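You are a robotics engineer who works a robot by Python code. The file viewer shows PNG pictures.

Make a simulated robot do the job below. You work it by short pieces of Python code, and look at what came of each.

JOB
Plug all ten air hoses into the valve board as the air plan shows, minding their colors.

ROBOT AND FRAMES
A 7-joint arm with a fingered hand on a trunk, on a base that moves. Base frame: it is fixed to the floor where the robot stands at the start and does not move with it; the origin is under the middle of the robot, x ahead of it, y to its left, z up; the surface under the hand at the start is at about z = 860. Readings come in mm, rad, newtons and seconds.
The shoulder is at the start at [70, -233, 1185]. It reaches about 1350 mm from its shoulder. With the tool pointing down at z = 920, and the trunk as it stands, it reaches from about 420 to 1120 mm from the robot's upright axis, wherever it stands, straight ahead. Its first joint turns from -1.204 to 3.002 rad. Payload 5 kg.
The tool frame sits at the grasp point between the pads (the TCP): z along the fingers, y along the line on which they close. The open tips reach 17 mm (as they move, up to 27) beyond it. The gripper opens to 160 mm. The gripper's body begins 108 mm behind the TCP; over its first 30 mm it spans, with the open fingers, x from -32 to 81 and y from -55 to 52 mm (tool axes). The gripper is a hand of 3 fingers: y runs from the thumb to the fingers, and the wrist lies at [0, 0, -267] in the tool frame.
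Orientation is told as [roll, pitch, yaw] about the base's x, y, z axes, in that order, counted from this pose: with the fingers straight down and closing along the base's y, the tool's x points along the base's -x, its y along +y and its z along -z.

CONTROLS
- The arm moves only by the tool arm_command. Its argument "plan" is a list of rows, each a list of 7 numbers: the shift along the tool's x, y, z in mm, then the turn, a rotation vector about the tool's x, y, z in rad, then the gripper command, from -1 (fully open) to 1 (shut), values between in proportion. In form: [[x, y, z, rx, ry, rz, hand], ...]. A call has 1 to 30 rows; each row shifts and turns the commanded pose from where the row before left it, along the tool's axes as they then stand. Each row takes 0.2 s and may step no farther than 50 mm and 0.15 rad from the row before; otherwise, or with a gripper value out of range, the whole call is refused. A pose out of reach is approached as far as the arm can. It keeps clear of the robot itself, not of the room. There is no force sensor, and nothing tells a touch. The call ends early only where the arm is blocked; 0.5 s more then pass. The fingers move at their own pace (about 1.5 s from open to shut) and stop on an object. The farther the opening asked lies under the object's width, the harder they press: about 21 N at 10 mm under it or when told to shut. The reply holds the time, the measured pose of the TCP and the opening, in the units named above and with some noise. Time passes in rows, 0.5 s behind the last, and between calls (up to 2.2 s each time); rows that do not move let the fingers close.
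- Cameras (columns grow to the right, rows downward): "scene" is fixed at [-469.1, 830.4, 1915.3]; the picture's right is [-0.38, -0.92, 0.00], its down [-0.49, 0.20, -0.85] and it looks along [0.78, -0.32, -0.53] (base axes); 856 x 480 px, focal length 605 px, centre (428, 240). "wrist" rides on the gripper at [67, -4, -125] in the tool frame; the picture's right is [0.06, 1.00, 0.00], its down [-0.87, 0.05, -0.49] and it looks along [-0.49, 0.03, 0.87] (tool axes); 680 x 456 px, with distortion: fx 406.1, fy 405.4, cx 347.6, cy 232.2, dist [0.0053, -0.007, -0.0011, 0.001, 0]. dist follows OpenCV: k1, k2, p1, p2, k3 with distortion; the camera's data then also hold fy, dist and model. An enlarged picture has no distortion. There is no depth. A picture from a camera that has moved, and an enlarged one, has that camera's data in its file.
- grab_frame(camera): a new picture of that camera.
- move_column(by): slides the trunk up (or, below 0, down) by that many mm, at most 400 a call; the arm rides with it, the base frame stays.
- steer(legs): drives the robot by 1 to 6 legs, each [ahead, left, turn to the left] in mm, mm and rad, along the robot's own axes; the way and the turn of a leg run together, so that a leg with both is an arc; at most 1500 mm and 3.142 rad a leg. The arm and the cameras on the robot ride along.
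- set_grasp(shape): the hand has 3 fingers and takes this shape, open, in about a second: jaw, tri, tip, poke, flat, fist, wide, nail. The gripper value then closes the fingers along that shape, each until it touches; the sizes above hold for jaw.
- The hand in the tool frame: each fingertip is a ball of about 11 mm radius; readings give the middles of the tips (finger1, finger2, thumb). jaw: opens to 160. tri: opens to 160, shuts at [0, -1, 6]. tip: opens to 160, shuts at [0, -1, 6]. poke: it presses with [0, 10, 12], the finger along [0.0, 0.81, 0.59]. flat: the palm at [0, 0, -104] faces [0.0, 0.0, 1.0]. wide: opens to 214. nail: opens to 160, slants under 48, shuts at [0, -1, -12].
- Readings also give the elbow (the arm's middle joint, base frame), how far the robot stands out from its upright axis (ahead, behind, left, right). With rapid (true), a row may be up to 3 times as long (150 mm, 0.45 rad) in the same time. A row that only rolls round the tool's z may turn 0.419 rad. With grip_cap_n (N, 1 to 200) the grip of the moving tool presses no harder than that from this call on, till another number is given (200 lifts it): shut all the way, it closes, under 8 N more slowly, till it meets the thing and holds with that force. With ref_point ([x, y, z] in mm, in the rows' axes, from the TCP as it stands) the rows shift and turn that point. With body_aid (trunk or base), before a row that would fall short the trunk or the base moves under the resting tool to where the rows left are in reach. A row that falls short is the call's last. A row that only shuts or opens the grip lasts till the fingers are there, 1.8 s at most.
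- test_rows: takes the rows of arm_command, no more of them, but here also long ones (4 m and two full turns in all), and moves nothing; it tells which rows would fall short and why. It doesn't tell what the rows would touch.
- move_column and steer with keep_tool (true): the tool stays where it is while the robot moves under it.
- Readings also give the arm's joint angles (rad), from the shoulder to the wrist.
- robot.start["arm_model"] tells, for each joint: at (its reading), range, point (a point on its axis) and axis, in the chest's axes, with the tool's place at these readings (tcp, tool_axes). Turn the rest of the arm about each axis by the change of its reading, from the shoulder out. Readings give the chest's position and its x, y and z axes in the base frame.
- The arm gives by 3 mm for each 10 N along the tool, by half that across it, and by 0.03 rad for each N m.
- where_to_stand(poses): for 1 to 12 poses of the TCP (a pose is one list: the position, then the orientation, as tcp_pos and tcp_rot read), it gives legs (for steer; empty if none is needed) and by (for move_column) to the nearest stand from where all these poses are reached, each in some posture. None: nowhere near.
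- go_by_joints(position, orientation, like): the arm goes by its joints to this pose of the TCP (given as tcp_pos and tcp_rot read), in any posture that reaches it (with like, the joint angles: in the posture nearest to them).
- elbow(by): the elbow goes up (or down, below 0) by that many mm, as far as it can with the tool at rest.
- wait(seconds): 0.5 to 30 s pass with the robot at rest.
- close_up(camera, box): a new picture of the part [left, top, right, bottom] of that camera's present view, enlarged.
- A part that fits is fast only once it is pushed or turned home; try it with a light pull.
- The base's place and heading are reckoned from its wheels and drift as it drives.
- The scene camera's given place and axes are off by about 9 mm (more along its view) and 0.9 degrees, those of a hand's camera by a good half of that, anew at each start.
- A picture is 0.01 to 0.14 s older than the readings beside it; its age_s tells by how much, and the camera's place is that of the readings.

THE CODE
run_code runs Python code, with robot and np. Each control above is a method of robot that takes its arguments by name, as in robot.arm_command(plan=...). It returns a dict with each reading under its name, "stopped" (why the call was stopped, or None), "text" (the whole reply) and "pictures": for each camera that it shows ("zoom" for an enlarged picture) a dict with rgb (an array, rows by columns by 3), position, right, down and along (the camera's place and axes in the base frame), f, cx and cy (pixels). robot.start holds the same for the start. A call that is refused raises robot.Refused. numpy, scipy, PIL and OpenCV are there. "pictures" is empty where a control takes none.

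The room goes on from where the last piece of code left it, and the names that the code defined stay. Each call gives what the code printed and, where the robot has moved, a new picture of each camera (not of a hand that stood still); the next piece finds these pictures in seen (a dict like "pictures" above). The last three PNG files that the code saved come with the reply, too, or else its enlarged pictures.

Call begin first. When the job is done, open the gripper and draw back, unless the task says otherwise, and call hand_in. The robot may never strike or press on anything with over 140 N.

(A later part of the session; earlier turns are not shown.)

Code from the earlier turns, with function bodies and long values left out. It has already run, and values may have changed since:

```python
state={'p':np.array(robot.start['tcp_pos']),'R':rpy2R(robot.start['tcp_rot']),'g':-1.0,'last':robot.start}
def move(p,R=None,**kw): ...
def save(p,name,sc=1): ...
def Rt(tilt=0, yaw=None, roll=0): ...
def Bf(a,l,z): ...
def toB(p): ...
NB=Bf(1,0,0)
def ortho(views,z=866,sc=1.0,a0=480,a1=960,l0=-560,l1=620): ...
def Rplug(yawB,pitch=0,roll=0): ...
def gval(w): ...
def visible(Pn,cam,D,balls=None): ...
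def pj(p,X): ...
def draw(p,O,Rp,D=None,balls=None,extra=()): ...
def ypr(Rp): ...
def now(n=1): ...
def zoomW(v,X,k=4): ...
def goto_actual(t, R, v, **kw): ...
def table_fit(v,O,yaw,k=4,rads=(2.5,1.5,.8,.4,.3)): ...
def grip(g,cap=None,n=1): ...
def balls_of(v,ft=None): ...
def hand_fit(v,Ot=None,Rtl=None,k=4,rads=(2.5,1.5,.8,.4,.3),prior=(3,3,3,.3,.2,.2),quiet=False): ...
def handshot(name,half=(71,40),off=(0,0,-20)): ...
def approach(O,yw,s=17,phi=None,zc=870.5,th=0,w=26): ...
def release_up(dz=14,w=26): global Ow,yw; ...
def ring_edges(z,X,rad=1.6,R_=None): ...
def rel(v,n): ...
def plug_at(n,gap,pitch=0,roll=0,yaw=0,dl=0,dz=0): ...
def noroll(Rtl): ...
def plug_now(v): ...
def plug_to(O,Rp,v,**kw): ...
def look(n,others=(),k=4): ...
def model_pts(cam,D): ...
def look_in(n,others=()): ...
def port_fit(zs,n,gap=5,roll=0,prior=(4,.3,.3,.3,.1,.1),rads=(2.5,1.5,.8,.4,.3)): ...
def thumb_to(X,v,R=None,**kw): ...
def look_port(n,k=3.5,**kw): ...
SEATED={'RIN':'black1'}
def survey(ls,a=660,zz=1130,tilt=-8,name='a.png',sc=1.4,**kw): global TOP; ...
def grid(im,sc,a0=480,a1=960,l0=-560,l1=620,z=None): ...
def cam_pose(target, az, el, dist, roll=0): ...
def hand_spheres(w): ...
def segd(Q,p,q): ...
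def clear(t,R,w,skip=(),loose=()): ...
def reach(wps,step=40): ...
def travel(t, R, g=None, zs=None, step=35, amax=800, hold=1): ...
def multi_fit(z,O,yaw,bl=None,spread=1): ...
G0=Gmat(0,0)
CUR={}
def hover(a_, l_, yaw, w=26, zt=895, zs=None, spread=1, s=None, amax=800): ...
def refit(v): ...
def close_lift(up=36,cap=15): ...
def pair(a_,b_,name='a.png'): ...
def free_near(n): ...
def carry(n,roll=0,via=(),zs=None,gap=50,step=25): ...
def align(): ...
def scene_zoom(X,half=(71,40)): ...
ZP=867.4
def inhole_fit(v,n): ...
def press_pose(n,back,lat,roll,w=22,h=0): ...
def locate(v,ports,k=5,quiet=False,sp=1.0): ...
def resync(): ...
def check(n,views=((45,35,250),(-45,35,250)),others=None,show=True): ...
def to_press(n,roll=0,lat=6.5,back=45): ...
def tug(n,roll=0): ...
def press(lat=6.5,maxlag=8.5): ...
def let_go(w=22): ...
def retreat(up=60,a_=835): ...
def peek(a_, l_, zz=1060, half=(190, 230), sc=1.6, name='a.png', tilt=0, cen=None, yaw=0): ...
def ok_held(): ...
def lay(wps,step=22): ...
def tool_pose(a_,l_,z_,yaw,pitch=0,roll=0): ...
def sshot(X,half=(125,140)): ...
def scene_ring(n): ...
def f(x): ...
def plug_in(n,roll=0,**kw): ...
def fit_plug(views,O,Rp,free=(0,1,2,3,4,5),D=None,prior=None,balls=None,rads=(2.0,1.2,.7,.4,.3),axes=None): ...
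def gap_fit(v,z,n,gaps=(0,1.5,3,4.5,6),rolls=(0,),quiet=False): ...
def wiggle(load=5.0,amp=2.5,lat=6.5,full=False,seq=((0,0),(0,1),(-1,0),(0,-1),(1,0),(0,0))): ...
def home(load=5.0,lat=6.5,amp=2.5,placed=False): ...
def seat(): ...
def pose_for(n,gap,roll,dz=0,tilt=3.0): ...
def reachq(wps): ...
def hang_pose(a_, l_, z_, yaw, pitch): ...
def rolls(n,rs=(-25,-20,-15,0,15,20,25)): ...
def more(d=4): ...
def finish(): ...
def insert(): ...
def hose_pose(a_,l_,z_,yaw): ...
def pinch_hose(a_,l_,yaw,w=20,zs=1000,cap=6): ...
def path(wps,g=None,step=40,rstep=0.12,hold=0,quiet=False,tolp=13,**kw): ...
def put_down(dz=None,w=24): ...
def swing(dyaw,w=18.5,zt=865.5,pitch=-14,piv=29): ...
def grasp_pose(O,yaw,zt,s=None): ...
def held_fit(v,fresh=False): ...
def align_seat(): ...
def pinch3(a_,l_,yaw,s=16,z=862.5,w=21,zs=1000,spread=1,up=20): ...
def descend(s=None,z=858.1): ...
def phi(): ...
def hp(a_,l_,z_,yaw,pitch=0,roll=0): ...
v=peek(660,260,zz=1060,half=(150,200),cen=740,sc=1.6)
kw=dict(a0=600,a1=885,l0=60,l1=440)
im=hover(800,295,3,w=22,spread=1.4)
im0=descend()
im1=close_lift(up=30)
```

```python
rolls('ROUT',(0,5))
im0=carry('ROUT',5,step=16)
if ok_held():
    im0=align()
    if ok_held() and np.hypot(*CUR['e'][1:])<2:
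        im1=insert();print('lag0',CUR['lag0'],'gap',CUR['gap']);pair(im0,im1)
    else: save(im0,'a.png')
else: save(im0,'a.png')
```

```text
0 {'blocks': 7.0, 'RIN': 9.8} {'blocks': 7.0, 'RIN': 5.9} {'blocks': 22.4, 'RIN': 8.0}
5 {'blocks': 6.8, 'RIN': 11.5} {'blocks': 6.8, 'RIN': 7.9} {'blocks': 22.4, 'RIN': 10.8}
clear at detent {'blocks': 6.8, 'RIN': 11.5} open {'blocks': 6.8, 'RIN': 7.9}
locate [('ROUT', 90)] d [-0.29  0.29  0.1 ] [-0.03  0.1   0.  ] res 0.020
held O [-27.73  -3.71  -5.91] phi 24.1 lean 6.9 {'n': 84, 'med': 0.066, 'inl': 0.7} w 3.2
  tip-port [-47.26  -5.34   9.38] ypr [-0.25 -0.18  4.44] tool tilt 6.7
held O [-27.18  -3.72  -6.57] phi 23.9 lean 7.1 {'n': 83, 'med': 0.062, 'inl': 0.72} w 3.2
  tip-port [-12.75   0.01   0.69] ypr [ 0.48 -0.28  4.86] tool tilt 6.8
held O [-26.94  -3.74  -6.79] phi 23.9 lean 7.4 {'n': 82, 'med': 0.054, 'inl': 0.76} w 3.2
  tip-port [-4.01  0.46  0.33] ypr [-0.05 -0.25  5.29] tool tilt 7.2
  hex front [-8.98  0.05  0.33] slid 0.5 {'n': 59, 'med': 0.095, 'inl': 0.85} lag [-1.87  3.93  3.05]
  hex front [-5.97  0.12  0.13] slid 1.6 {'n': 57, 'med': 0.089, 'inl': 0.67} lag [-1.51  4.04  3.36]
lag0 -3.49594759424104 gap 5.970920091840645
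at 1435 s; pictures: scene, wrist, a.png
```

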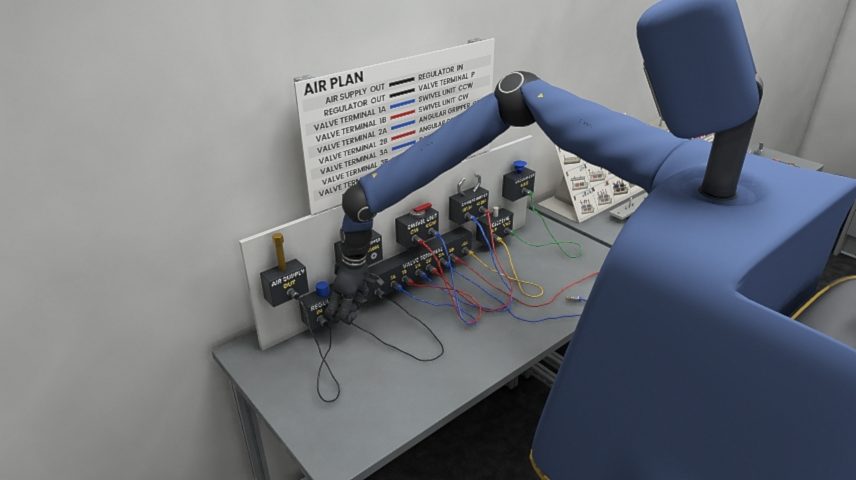

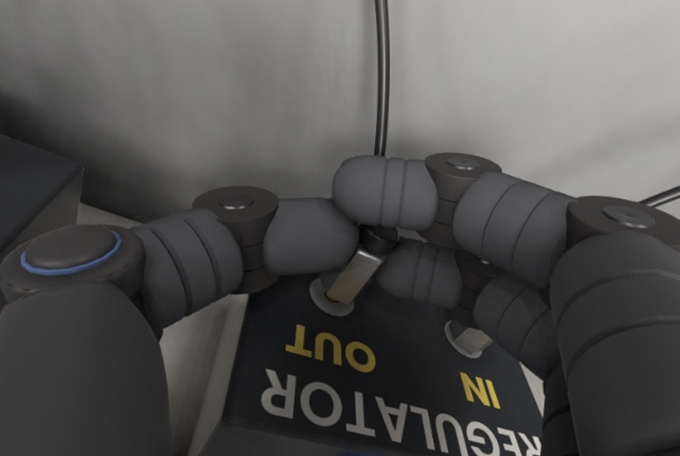

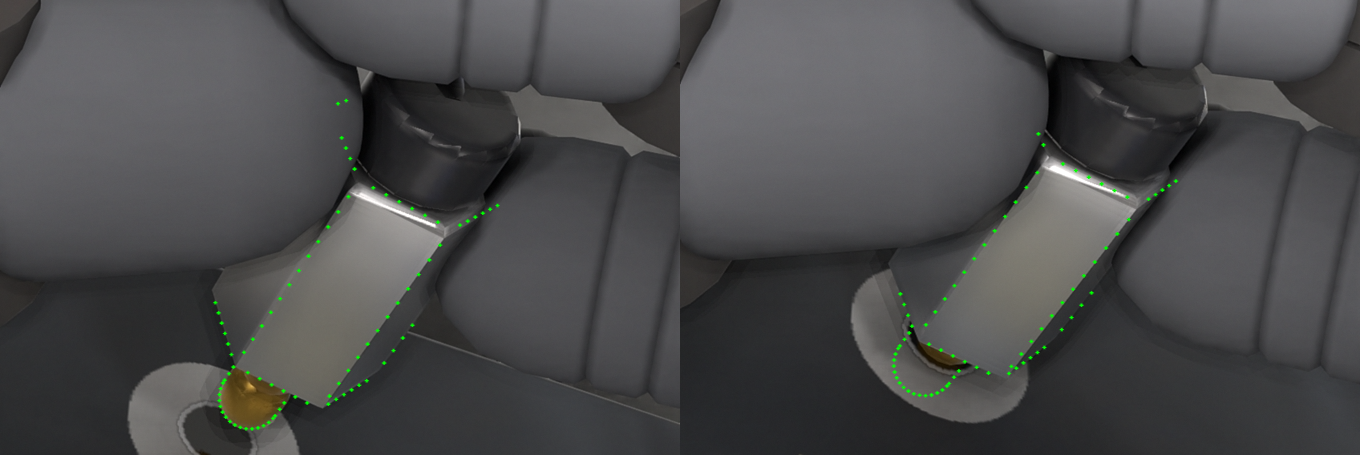

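```python
move(state['p']+NB*1.2,hold=1,quiet=True);CUR['v']=locate(now(),[CUR['n']],quiet=True)
im0=let_go()
if CUR['gap']<8.2:
    CUR['roll']=12;im1=home();pair(im0,im1);print(SEATED)
else: save(im0,'a.png')
```

```text
ROUT hex front [-5.69  0.35  0.  ] ypr [ -3.19   0.02 -27.79] {'n': 104, 'med': 0.093, 'inl': 0.7}
before: gap 5.5 ball [-46.95   6.2    0.24]
  ball back/lag 42.5/5.2 42.1/5.5 39.1/3.1 37.9/4.8 end 37.6/6.0
ROUT hex front [-0.71  0.22  0.  ] ypr [ -2.74   0.84 -21.81] {'n': 91, 'med': 0.102, 'inl': 0.65}
{'RIN': 'black1', 'SUP': np.float64(0.31), '3A': 1.07, 'EAIR': 0.56, '3B': 1.12, '4A': 0.87, 'EVAC': 0.74, 'VAC': 0.3, 'AO': 0.78, '2B': 1.26, '2A': 0.96, 'AC': 0.79, '1B': 0.92, 'CW': 0.78, '1A': 0.84, 'CCW': 0.96, 'P': 1.02, 'ROUT': 0.71}
at 1448 s; pictures: scene, wrist, a.png
```

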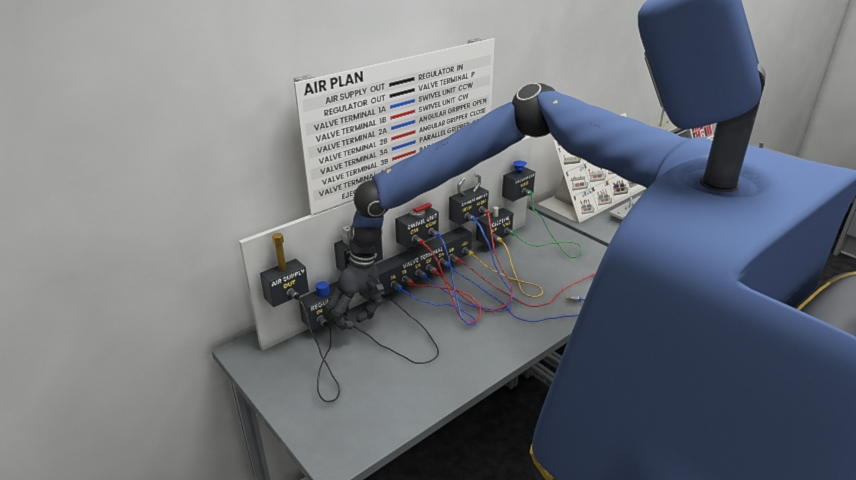

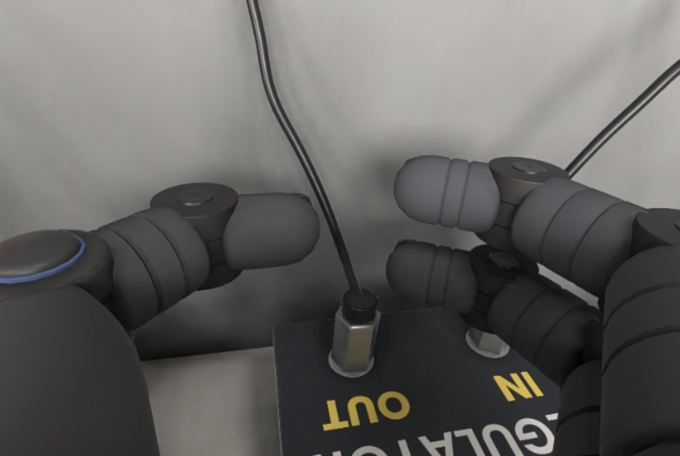

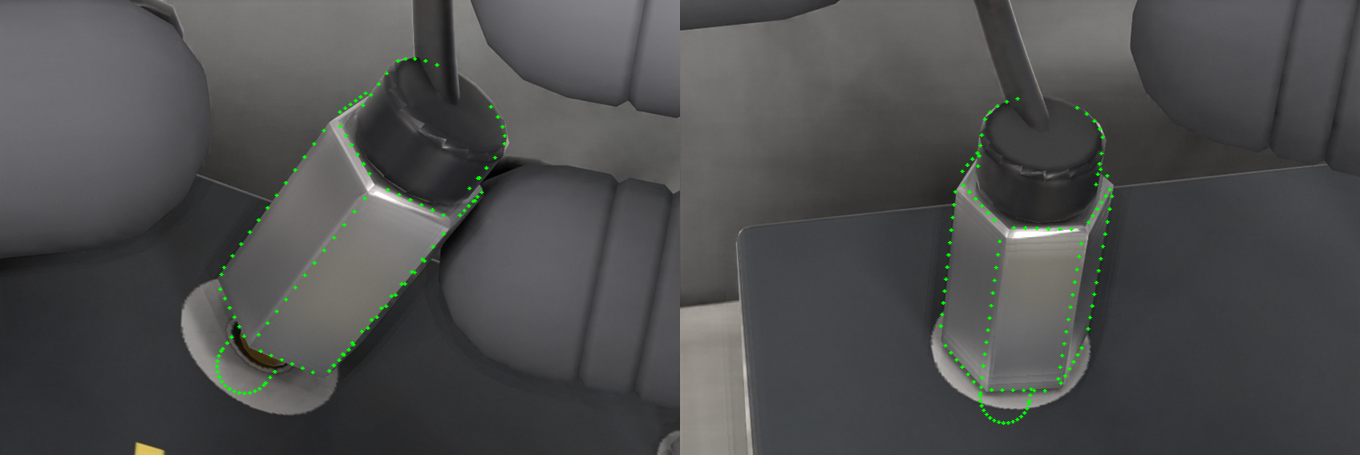

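```python
retreat(up=70,a_=790)
move(Bf(700,200,1120),Rt(0),quiet=True)
survey([120,-80,-330],a=590,zz=1130,a0=470,a1=900,l0=-560,l1=340,sc=1.55)
```

```text
at 1459 s; pictures: scene, wrist, a.png
```

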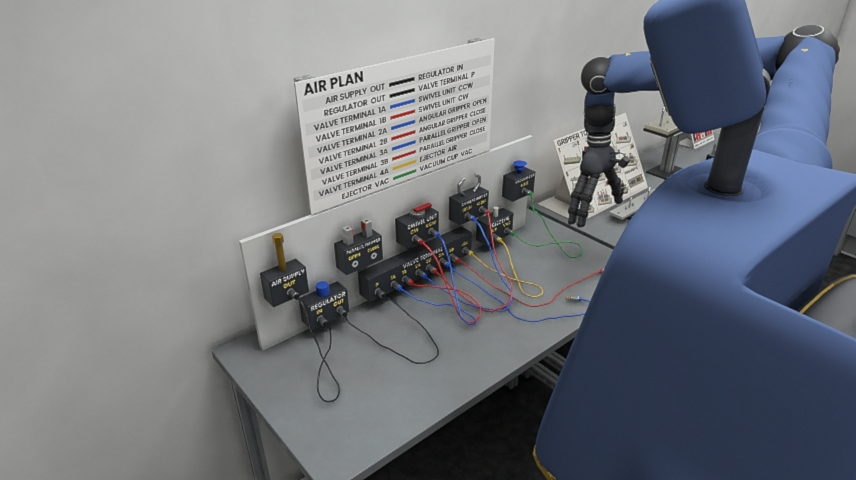

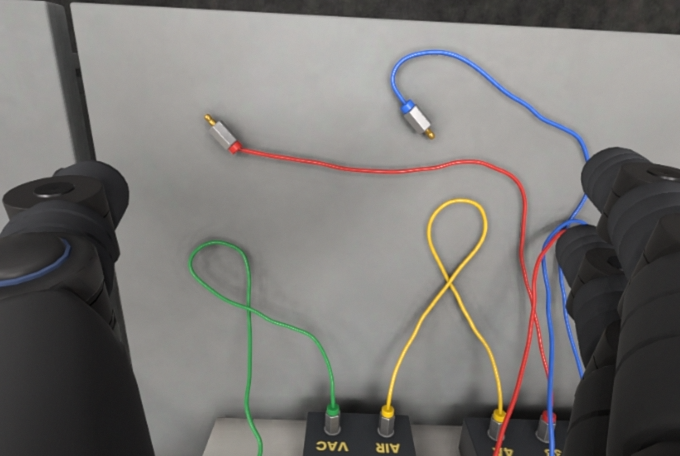

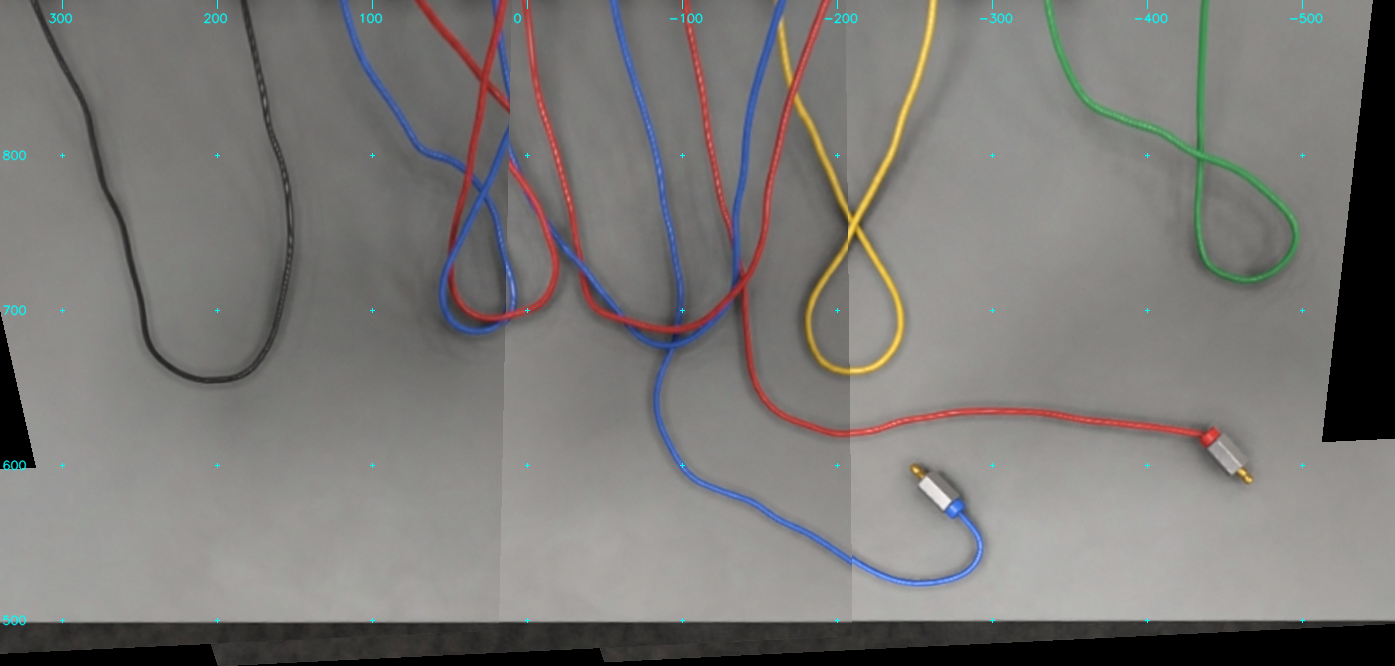

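```python
grip(gval(21),n=3)
im0,im1=pinch3(592,-256,44,s=16,zs=980,up=20,spread=1.3)
wps=[hose_pose(560,-260,980,44),hose_pose(500,-170,1070,44),hose_pose(490,-40,1030,55)]
print(reachq(wps+[hose_pose(520,60,950,80),hose_pose(580,130,890,95)]))
if reach(wps): path(wps,step=14,rstep=.1,hold=3,quiet=True)
pair(im1,sshot(Bf(620,-80,920),(100,70)))
```

```text
grip w 21.4 [[14.9, 21.6, -12.6], [-15.1, 20.3, -12.2], [0.0, -23.3, -12.7]] [ 593.73 -330.56 1133.3 ]
clear at grasp {'blocks': 275.9}
plug [ 591.   -257.56  867.4 ] [45.17  0.34 16.17] {'n': 128, 'med': 0.111, 'inl': 0.59}
down: O in tool [-17.69  -1.91  -3.6 ] tcp z 863.4 {'n': 127, 'med': 0.06, 'inl': 0.63} lag [-3.57  3.46 -3.2 ]
down: O in tool [-16.38  -0.43  -4.77] tcp z 862.6 {'n': 130, 'med': 0.109, 'inl': 0.59} lag [-2.38  4.08 -3.25]
7.6 [[14.6, 13.6, -11.6], [-15.1, 12.6, -11.2], [0.4, -17.2, -12.6]]
every row is in reach
at 1480 s; pictures: scene, wrist, a.png
```

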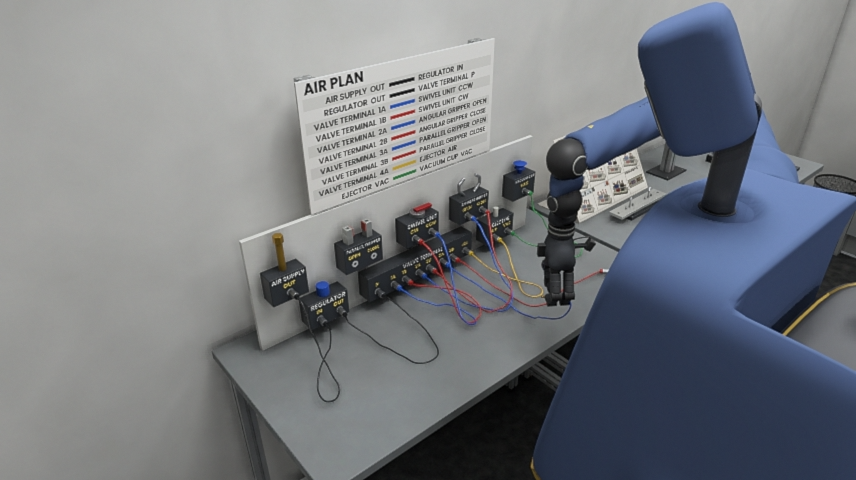

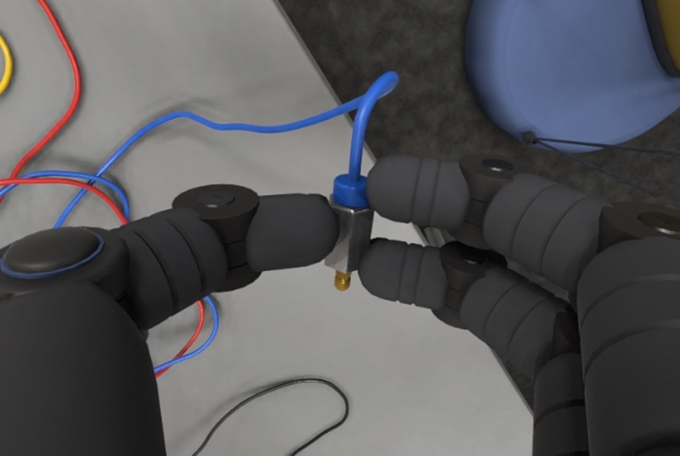

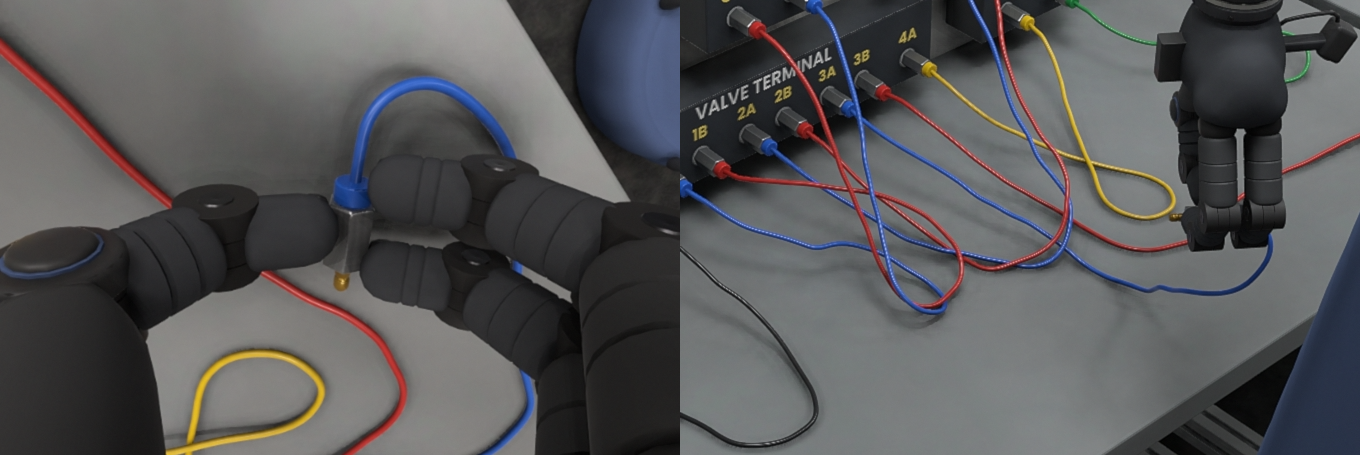

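```python
path([hose_pose(520,80,970,80),hose_pose(560,175,900,100)],step=12,rstep=.1,hold=3,quiet=True)
pair(now()['rgb'],sshot(Bf(640,30,900),(100,70)))
```

```text
at 1485 s; pictures: scene, wrist, a.png
```

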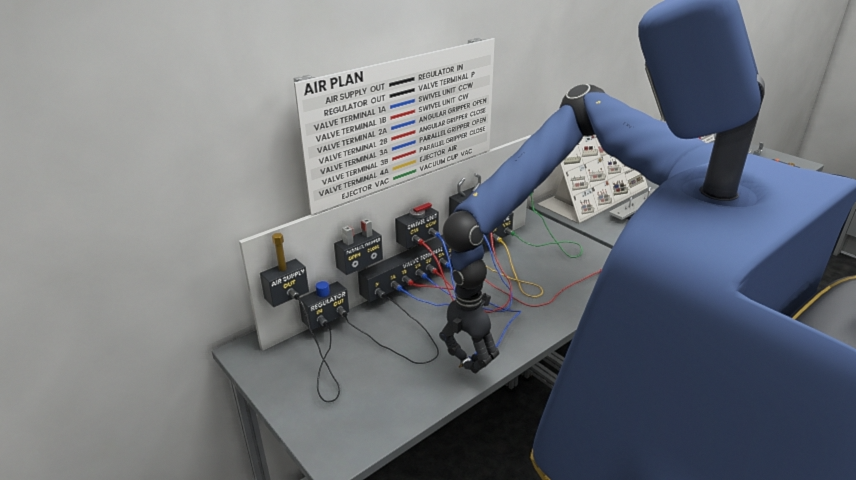

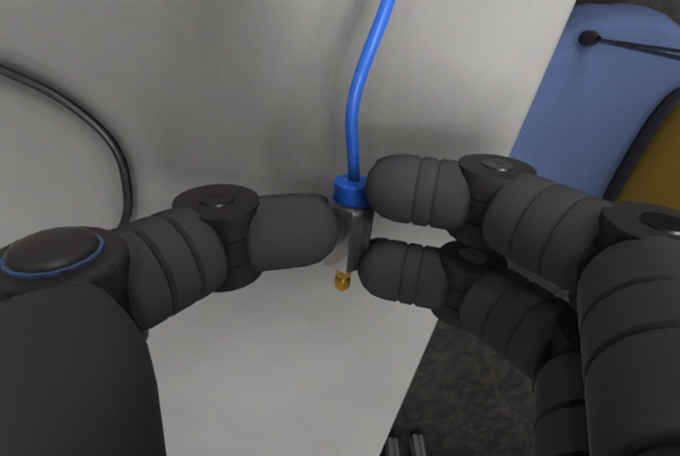

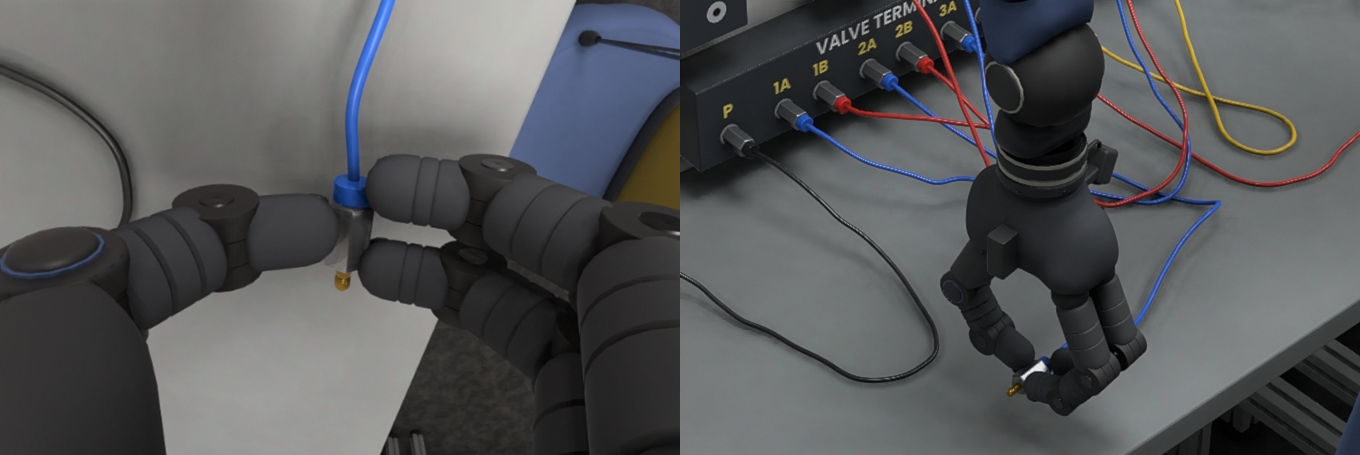

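```python
path([hose_pose(572,190,882,98)],step=8,quiet=True);put_down(w=22)
im=hover(570,206,98,w=22,spread=1.4);pair(CUR['v']['rgb'],im)
```

```text
clear at grasp {'blocks': 261.7}
plug [578.32 206.09 867.4 ] [91.69  0.08 -2.62] {'n': 36, 'med': 0.124, 'inl': 0.58}
at 1491 s; pictures: scene, wrist, a.png
```

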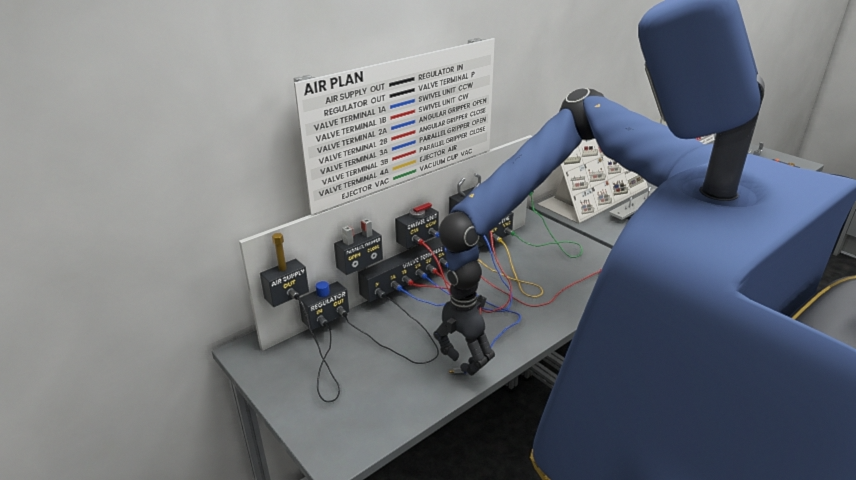

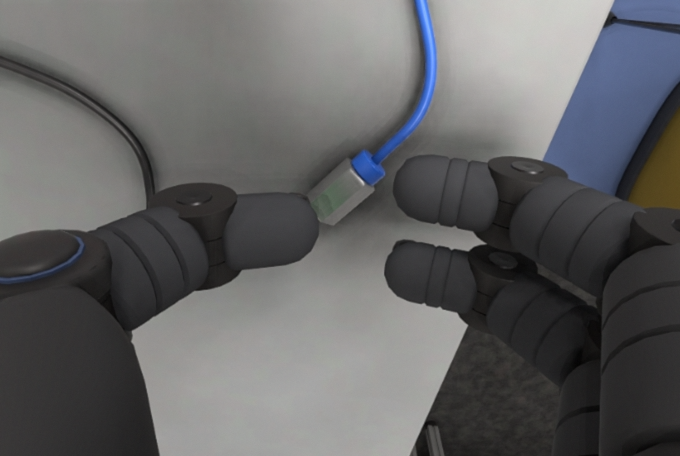

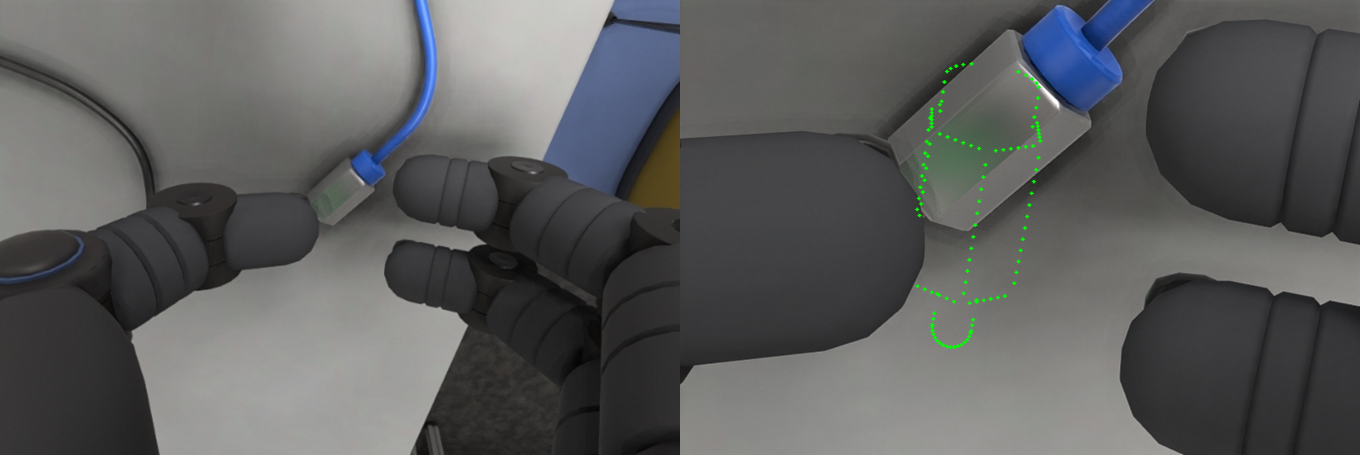

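```python
def full_fit(a_,l_,yaw,w=40,dys=(0,50)):
    zs=[];O0=Bf(a_,l_,ZP+4)
    for dy in dys:
        t,R=grasp_pose(O0,yaw+dy,925,s=32);move(t,R,g=gval(w),hold=3,quiet=True)
        v=now();zs.append(zoomW(v,O0-Rplug(yaw)[:,0]*9,3))
    best=None
    for pit in (0,18,35):
        for ro in (0,30):
            for dy,dw in ((0,0),(4,0),(-4,0),(0,10),(0,-10)):
                Rp=Rplug(yaw+dw,pit,ro);O=O0+Rplug(yaw)[:,1]*dy;O[2]=ZP+28*np.sin(np.radians(pit))
                O,Rp,D,q=fit_plug(zs,O,Rp,prior=[5,5,3,.3,.2,.3],rads=(4,2.5,1.5,.8,.5))
                if best is None or q['n']*q['inl']>best[0]: best=(q['n']*q['inl'],O,Rp,q)
    _,O,Rp,q=best;print('full',toB(O),ypr(Rp),q);CUR.update(O=O,Rp=Rp,yaw=ypr(Rp)[0],q=q,v=v)
    return [draw(z,O,Rp) for z in zs]
move(state['p']+[0,0,25],quiet=True)
pair(*full_fit(583,197,52,dys=(45,0)))
```

```text
full [585.01 196.24 866.67] [54.42 11.   -1.89] {'n': 241, 'med': 0.198, 'inl': 0.43}
at 1495 s; pictures: scene, wrist, a.png
```

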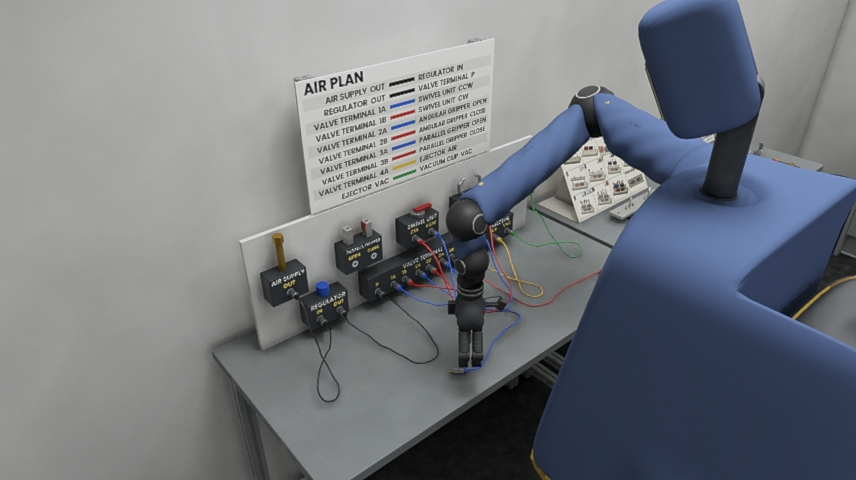

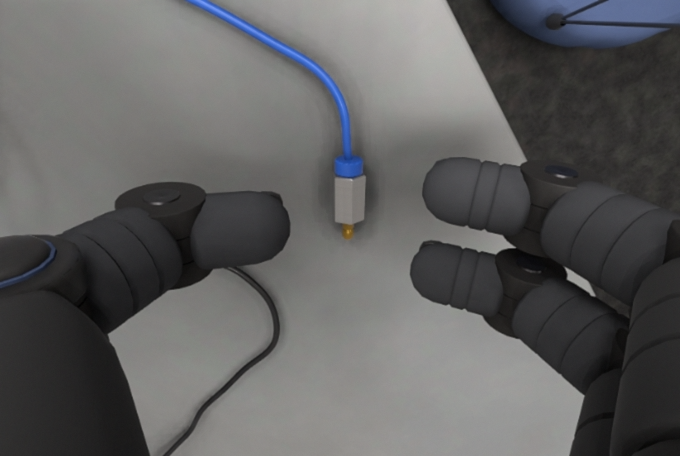

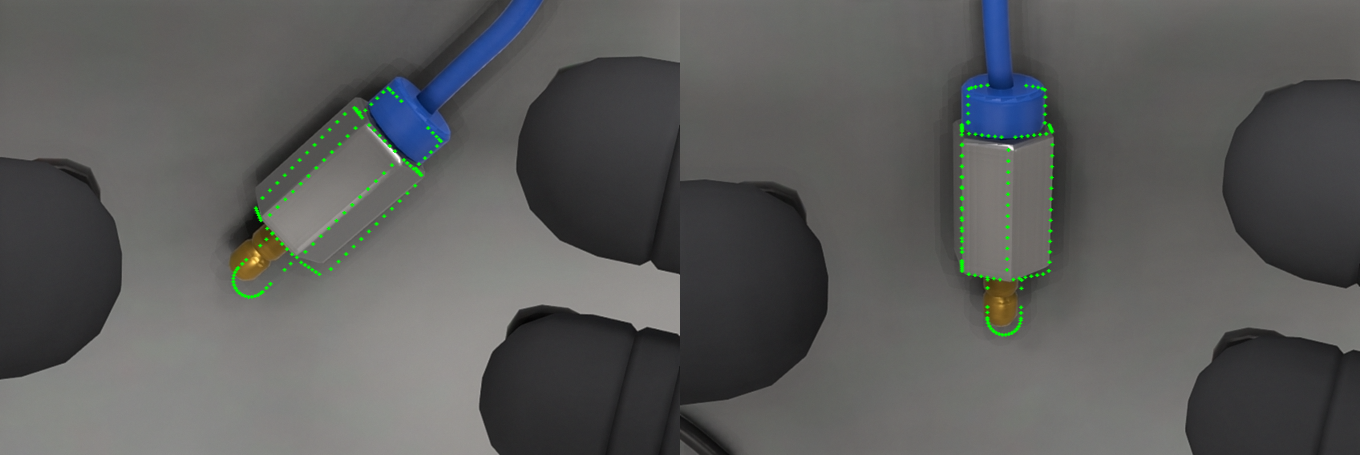

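```python
im=hover(584,197,53,w=22,spread=1)
if CUR['q']['inl']>.55 and CUR['q']['n']>100:
    im0=descend();im1=close_lift(up=30);pair(im0,im1);print(ok_held())
    rolls('PO',(0,))
else: save(im,'a.png')
```

```text
clear at grasp {'blocks': 280.4}
plug [585.61 193.23 867.4 ] [ 54.45  -0.17 -11.03] {'n': 132, 'med': 0.074, 'inl': 0.62}
down: O in tool [-25.11  -2.22  -8.9 ] tcp z 858.0 {'n': 131, 'med': 0.066, 'inl': 0.69} lag [-1.98  2.73  1.2 ]
held O [-29.02   0.75  -4.58] phi -2.2 lean -1.8 {'n': 86, 'med': 0.099, 'inl': 0.62} w 4.4
[[15.4, 6.5, -12.0], [-14.8, 15.8, -11.1], [0.1, -16.7, -14.2]]
False
0 {'blocks': 8.0} {'blocks': 8.4} {'blocks': 25.9}
at 1502 s; pictures: scene, wrist, a.png
```

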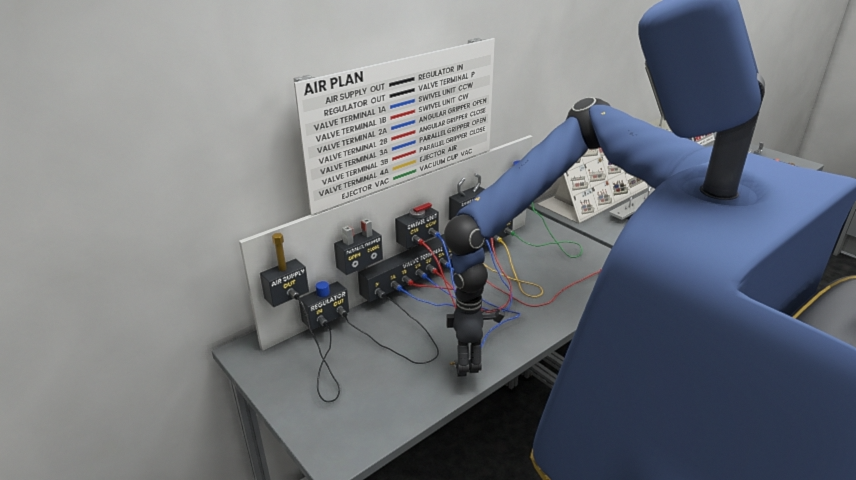

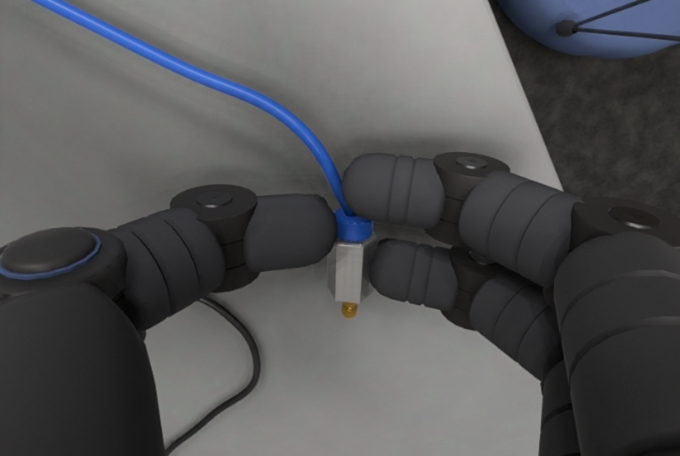

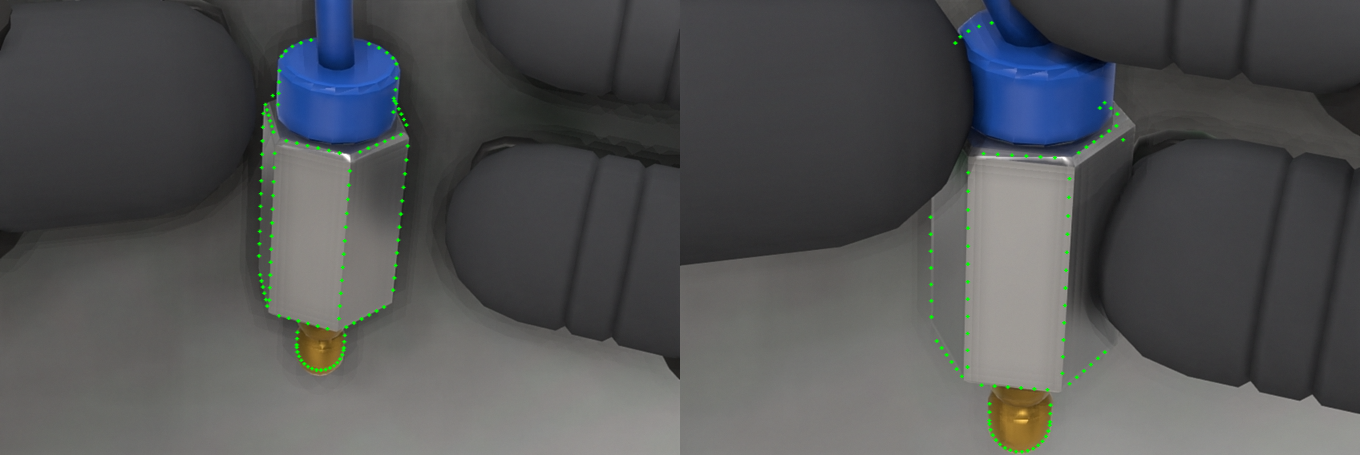

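```python
path([tool_pose(670,215,925,50),tool_pose(760,235,960,30),tool_pose(820,245,1030,5)],step=12,rstep=.08,hold=3,quiet=True)
im=held_fit(now(),True);pair(im,sshot(Bf(760,40,930),(100,70)))
```

```text
held O [-27.98   0.74  -5.82] phi -1.2 lean -2.0 {'n': 89, 'med': 0.077, 'inl': 0.73} w 4.3
at 1508 s; pictures: scene, wrist, a.png
```

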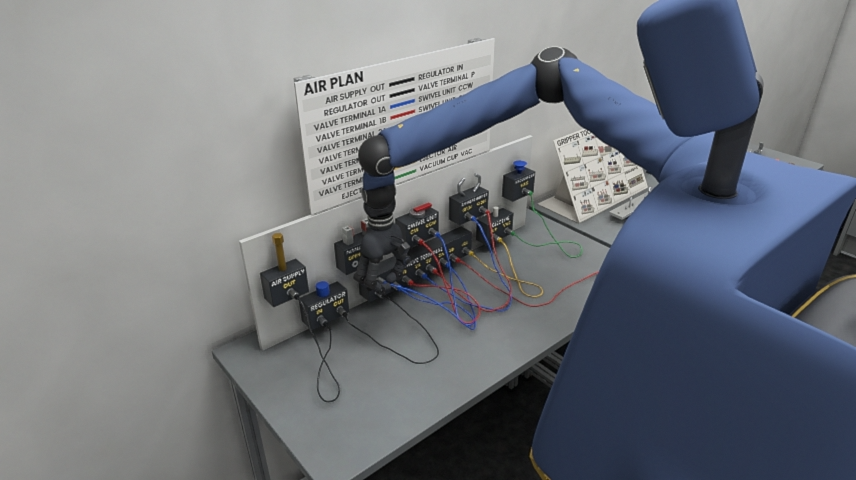

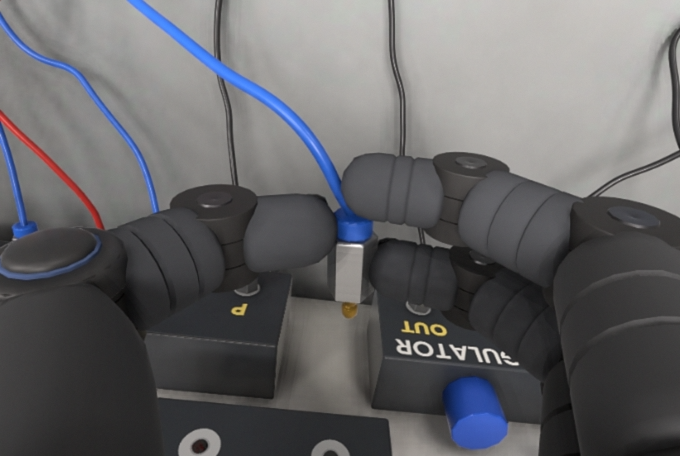

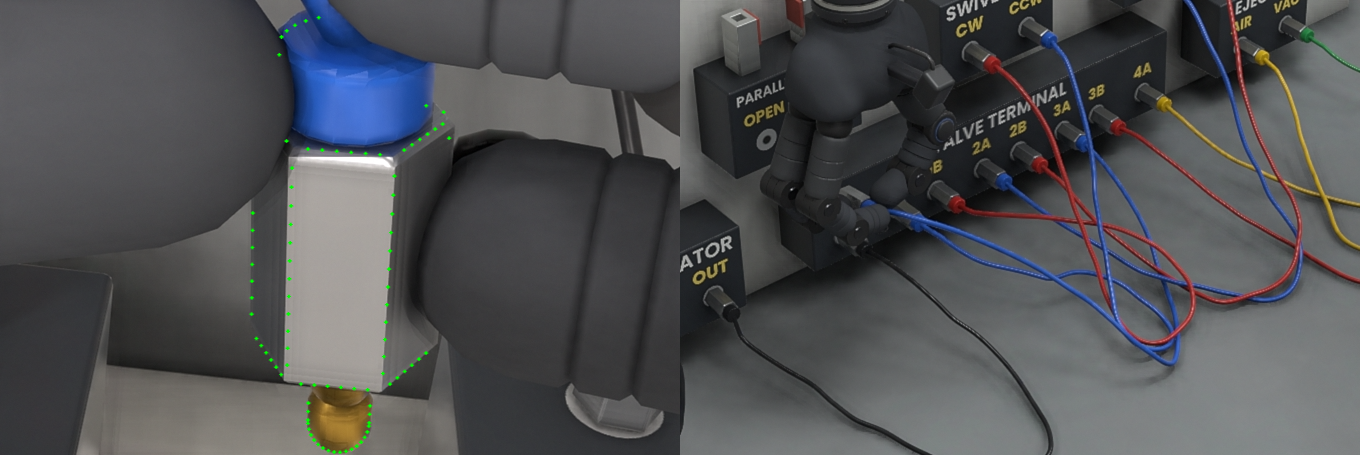

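```python
im0=carry('PO',0,step=12)
if ok_held():
    im0=align()
    if ok_held() and np.hypot(*CUR['e'][1:])<2:
        im1=insert();print('lag0',CUR['lag0'],'gap',CUR['gap']);pair(im1,sshot(Bf(780,60,930),(100,70)))
    else: save(im0,'a.png')
else: save(im0,'a.png')
```

```text
clear at detent {'blocks': 7.4} open {'blocks': 7.8}
locate [('PO', 90), ('PC', 90)] d [1.01 0.22 0.37] [ 0.18  0.11 -0.87] res 0.021
held O [-26.89   0.69  -7.24] phi -1.5 lean -1.3 {'n': 86, 'med': 0.063, 'inl': 0.77} w 4.2
  tip-port [-47.59  -3.49  10.39] ypr [ 0.13  0.95 -0.39] tool tilt -0.4
held O [-26.16   0.5   -8.37] phi 0.2 lean -1.7 {'n': 83, 'med': 0.077, 'inl': 0.8} w 2.7
  tip-port [-13.54   1.2    1.94] ypr [-1.55  2.25 -0.14] tool tilt 0.5
held O [-25.6    0.55  -9.01] phi 0.1 lean -1.1 {'n': 84, 'med': 0.064, 'inl': 0.88} w 2.7
  tip-port [-3.63 -0.42 -0.57] ypr [ 0.04  1.62 -0.11] tool tilt 0.5
  hex front [-6.98  0.04 -0.24] slid 0.3 {'n': 64, 'med': 0.067, 'inl': 0.83} lag [-3.49  2.01  3.06]
  hex front [-5.94 -0.04 -0.24] slid 0.4 {'n': 63, 'med': 0.066, 'inl': 0.84} lag [-1.91  2.29  3.17]
lag0 -3.347926613956502 gap 5.937207508459257
at 1515 s; pictures: scene, wrist, a.png
```

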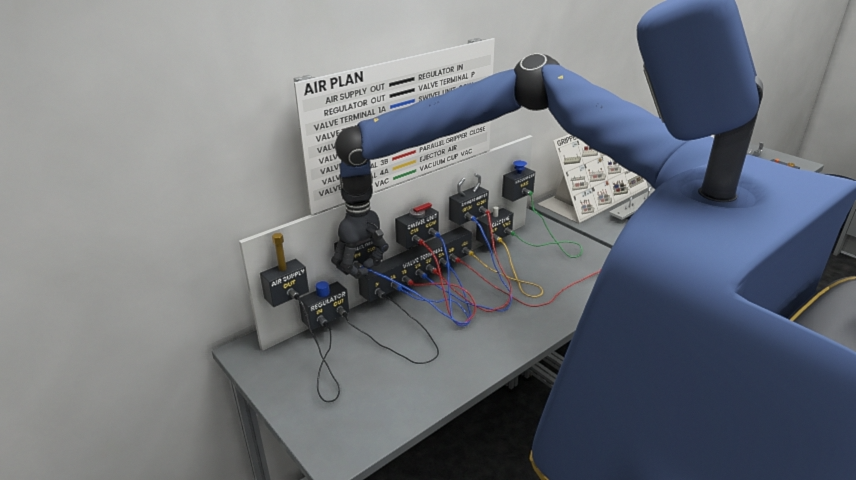

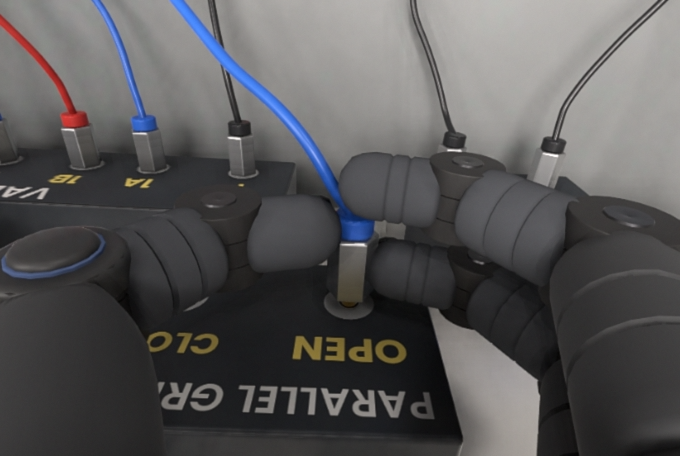

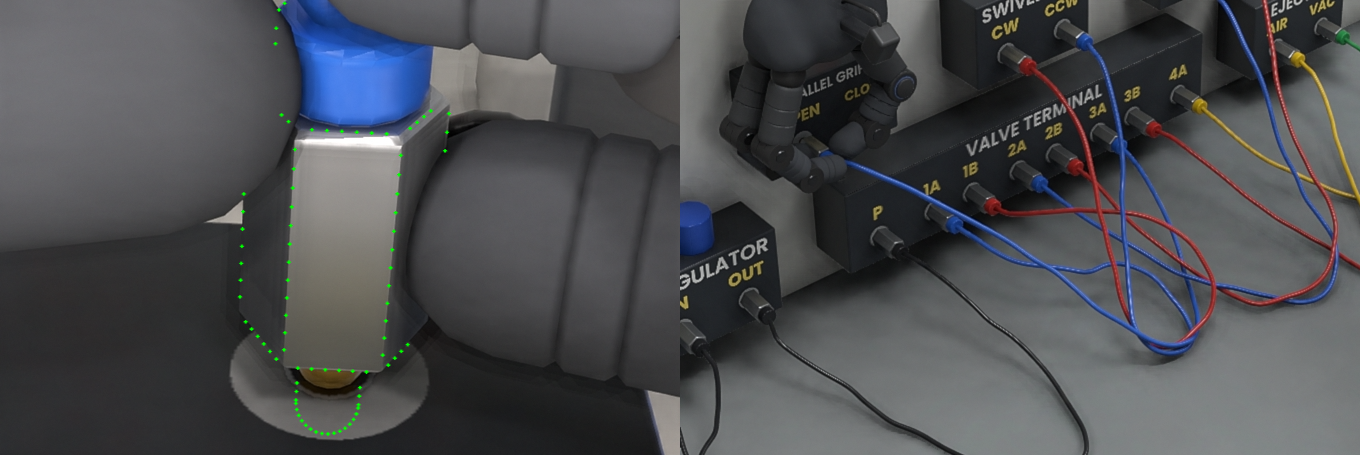

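```python
move(state['p']+NB*1.5,hold=1,quiet=True);CUR['v']=locate(now(),[CUR['n']],quiet=True)
finish()
```

```text
PO hex front [-5.3  0.2  0. ] ypr [ -0.93   0.83 -29.37] {'n': 103, 'med': 0.033, 'inl': 0.82}
before: gap 5.7 ball [-47.7    6.23  -0.55]
  ball back/lag 40.9/3.5 37.5/2.7 end 36.4/4.8
PO hex front [-1.05 -0.24  0.  ] ypr [  1.89  -1.11 -25.89] {'n': 104, 'med': 0.041, 'inl': 0.78}
{'RIN': 'black1', 'SUP': np.float64(0.31), '3A': 1.07, 'EAIR': 0.56, '3B': 1.12, '4A': 0.87, 'EVAC': 0.74, 'VAC': 0.3, 'AO': 0.78, '2B': 1.26, '2A': 0.96, 'AC': 0.79, '1B': 0.92, 'CW': 0.78, '1A': 0.84, 'CCW': 0.96, 'P': 1.02, 'ROUT': 0.71, 'PO': 1.05}
at 1527 s; pictures: scene, wrist, a.png
```

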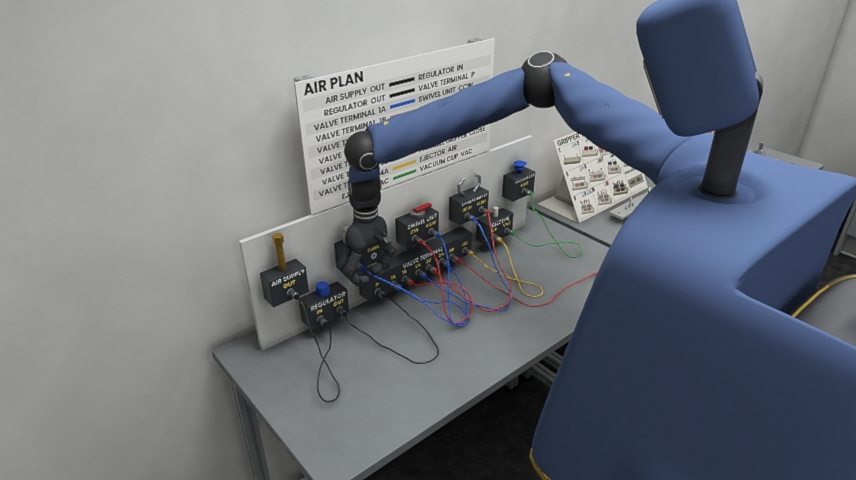

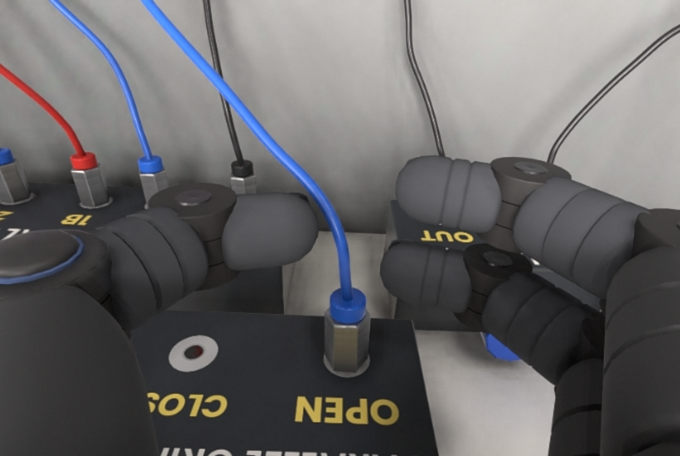

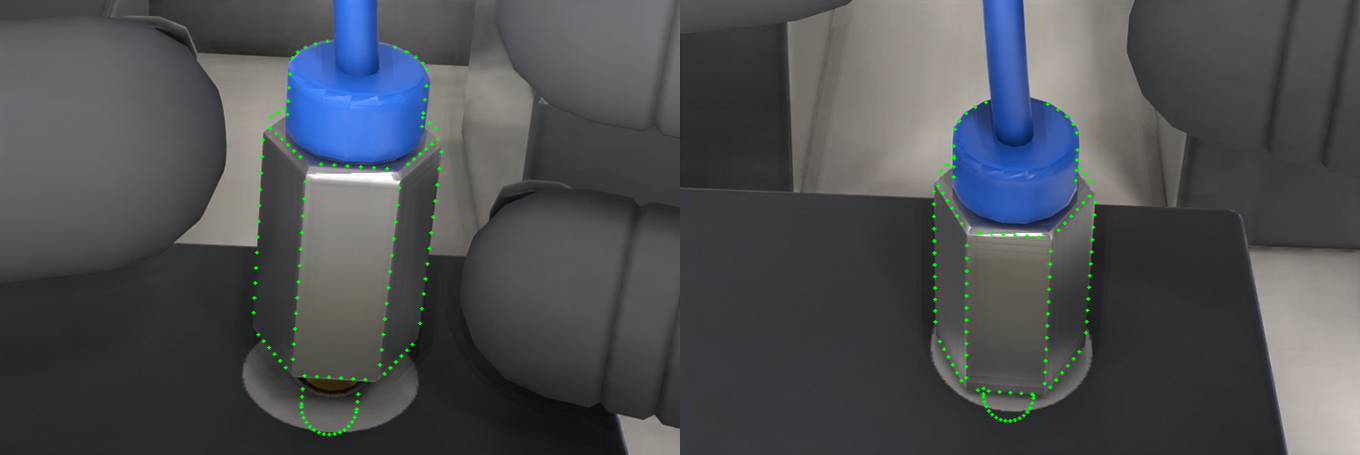

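```python
retreat(up=70,a_=780)
path([hose_pose(640,100,1130,0),hose_pose(600,-300,1080,20)],step=35,quiet=True)
O=Bf(597,-459,ZP);yw=-143
def rev_pose(O,yaw,zt,s=15):
    R=Rplug(yaw+180)@G0.T;t=O-Rplug(yaw)[:,0]*s-R@np.array([0,-1.,0]);t[2]=zt;return t,R
move(*rev_pose(O,yw,905),g=gval(30),hold=3,quiet=True)
v=now();z=zoomW(v,O-Rplug(yw)[:,0]*9,3);bl=balls_of(v)
O,Rp,q=multi_fit(z,O,yw,bl,1.3);print(toB(O),ypr(Rp),q);CUR.update(O=O,yaw=ypr(Rp)[0],Rp=Rp,v=v,q=q)
save(draw(z,O,Rp,balls=bl),'a.png')
wps=[hose_pose(570,-400,930,30),hose_pose(490,-250,950,5),hose_pose(470,-60,950,-30),hose_pose(520,70,920,-60),hose_pose(570,130,865,-75)]
print(reachq(wps))
```

```text
[ 597.33 -459.16  867.4 ] [-137.63    0.02    0.82] {'n': 134, 'med': 0.055, 'inl': 0.81}
every row is in reach
at 1536 s; pictures: scene, wrist, a.png
```

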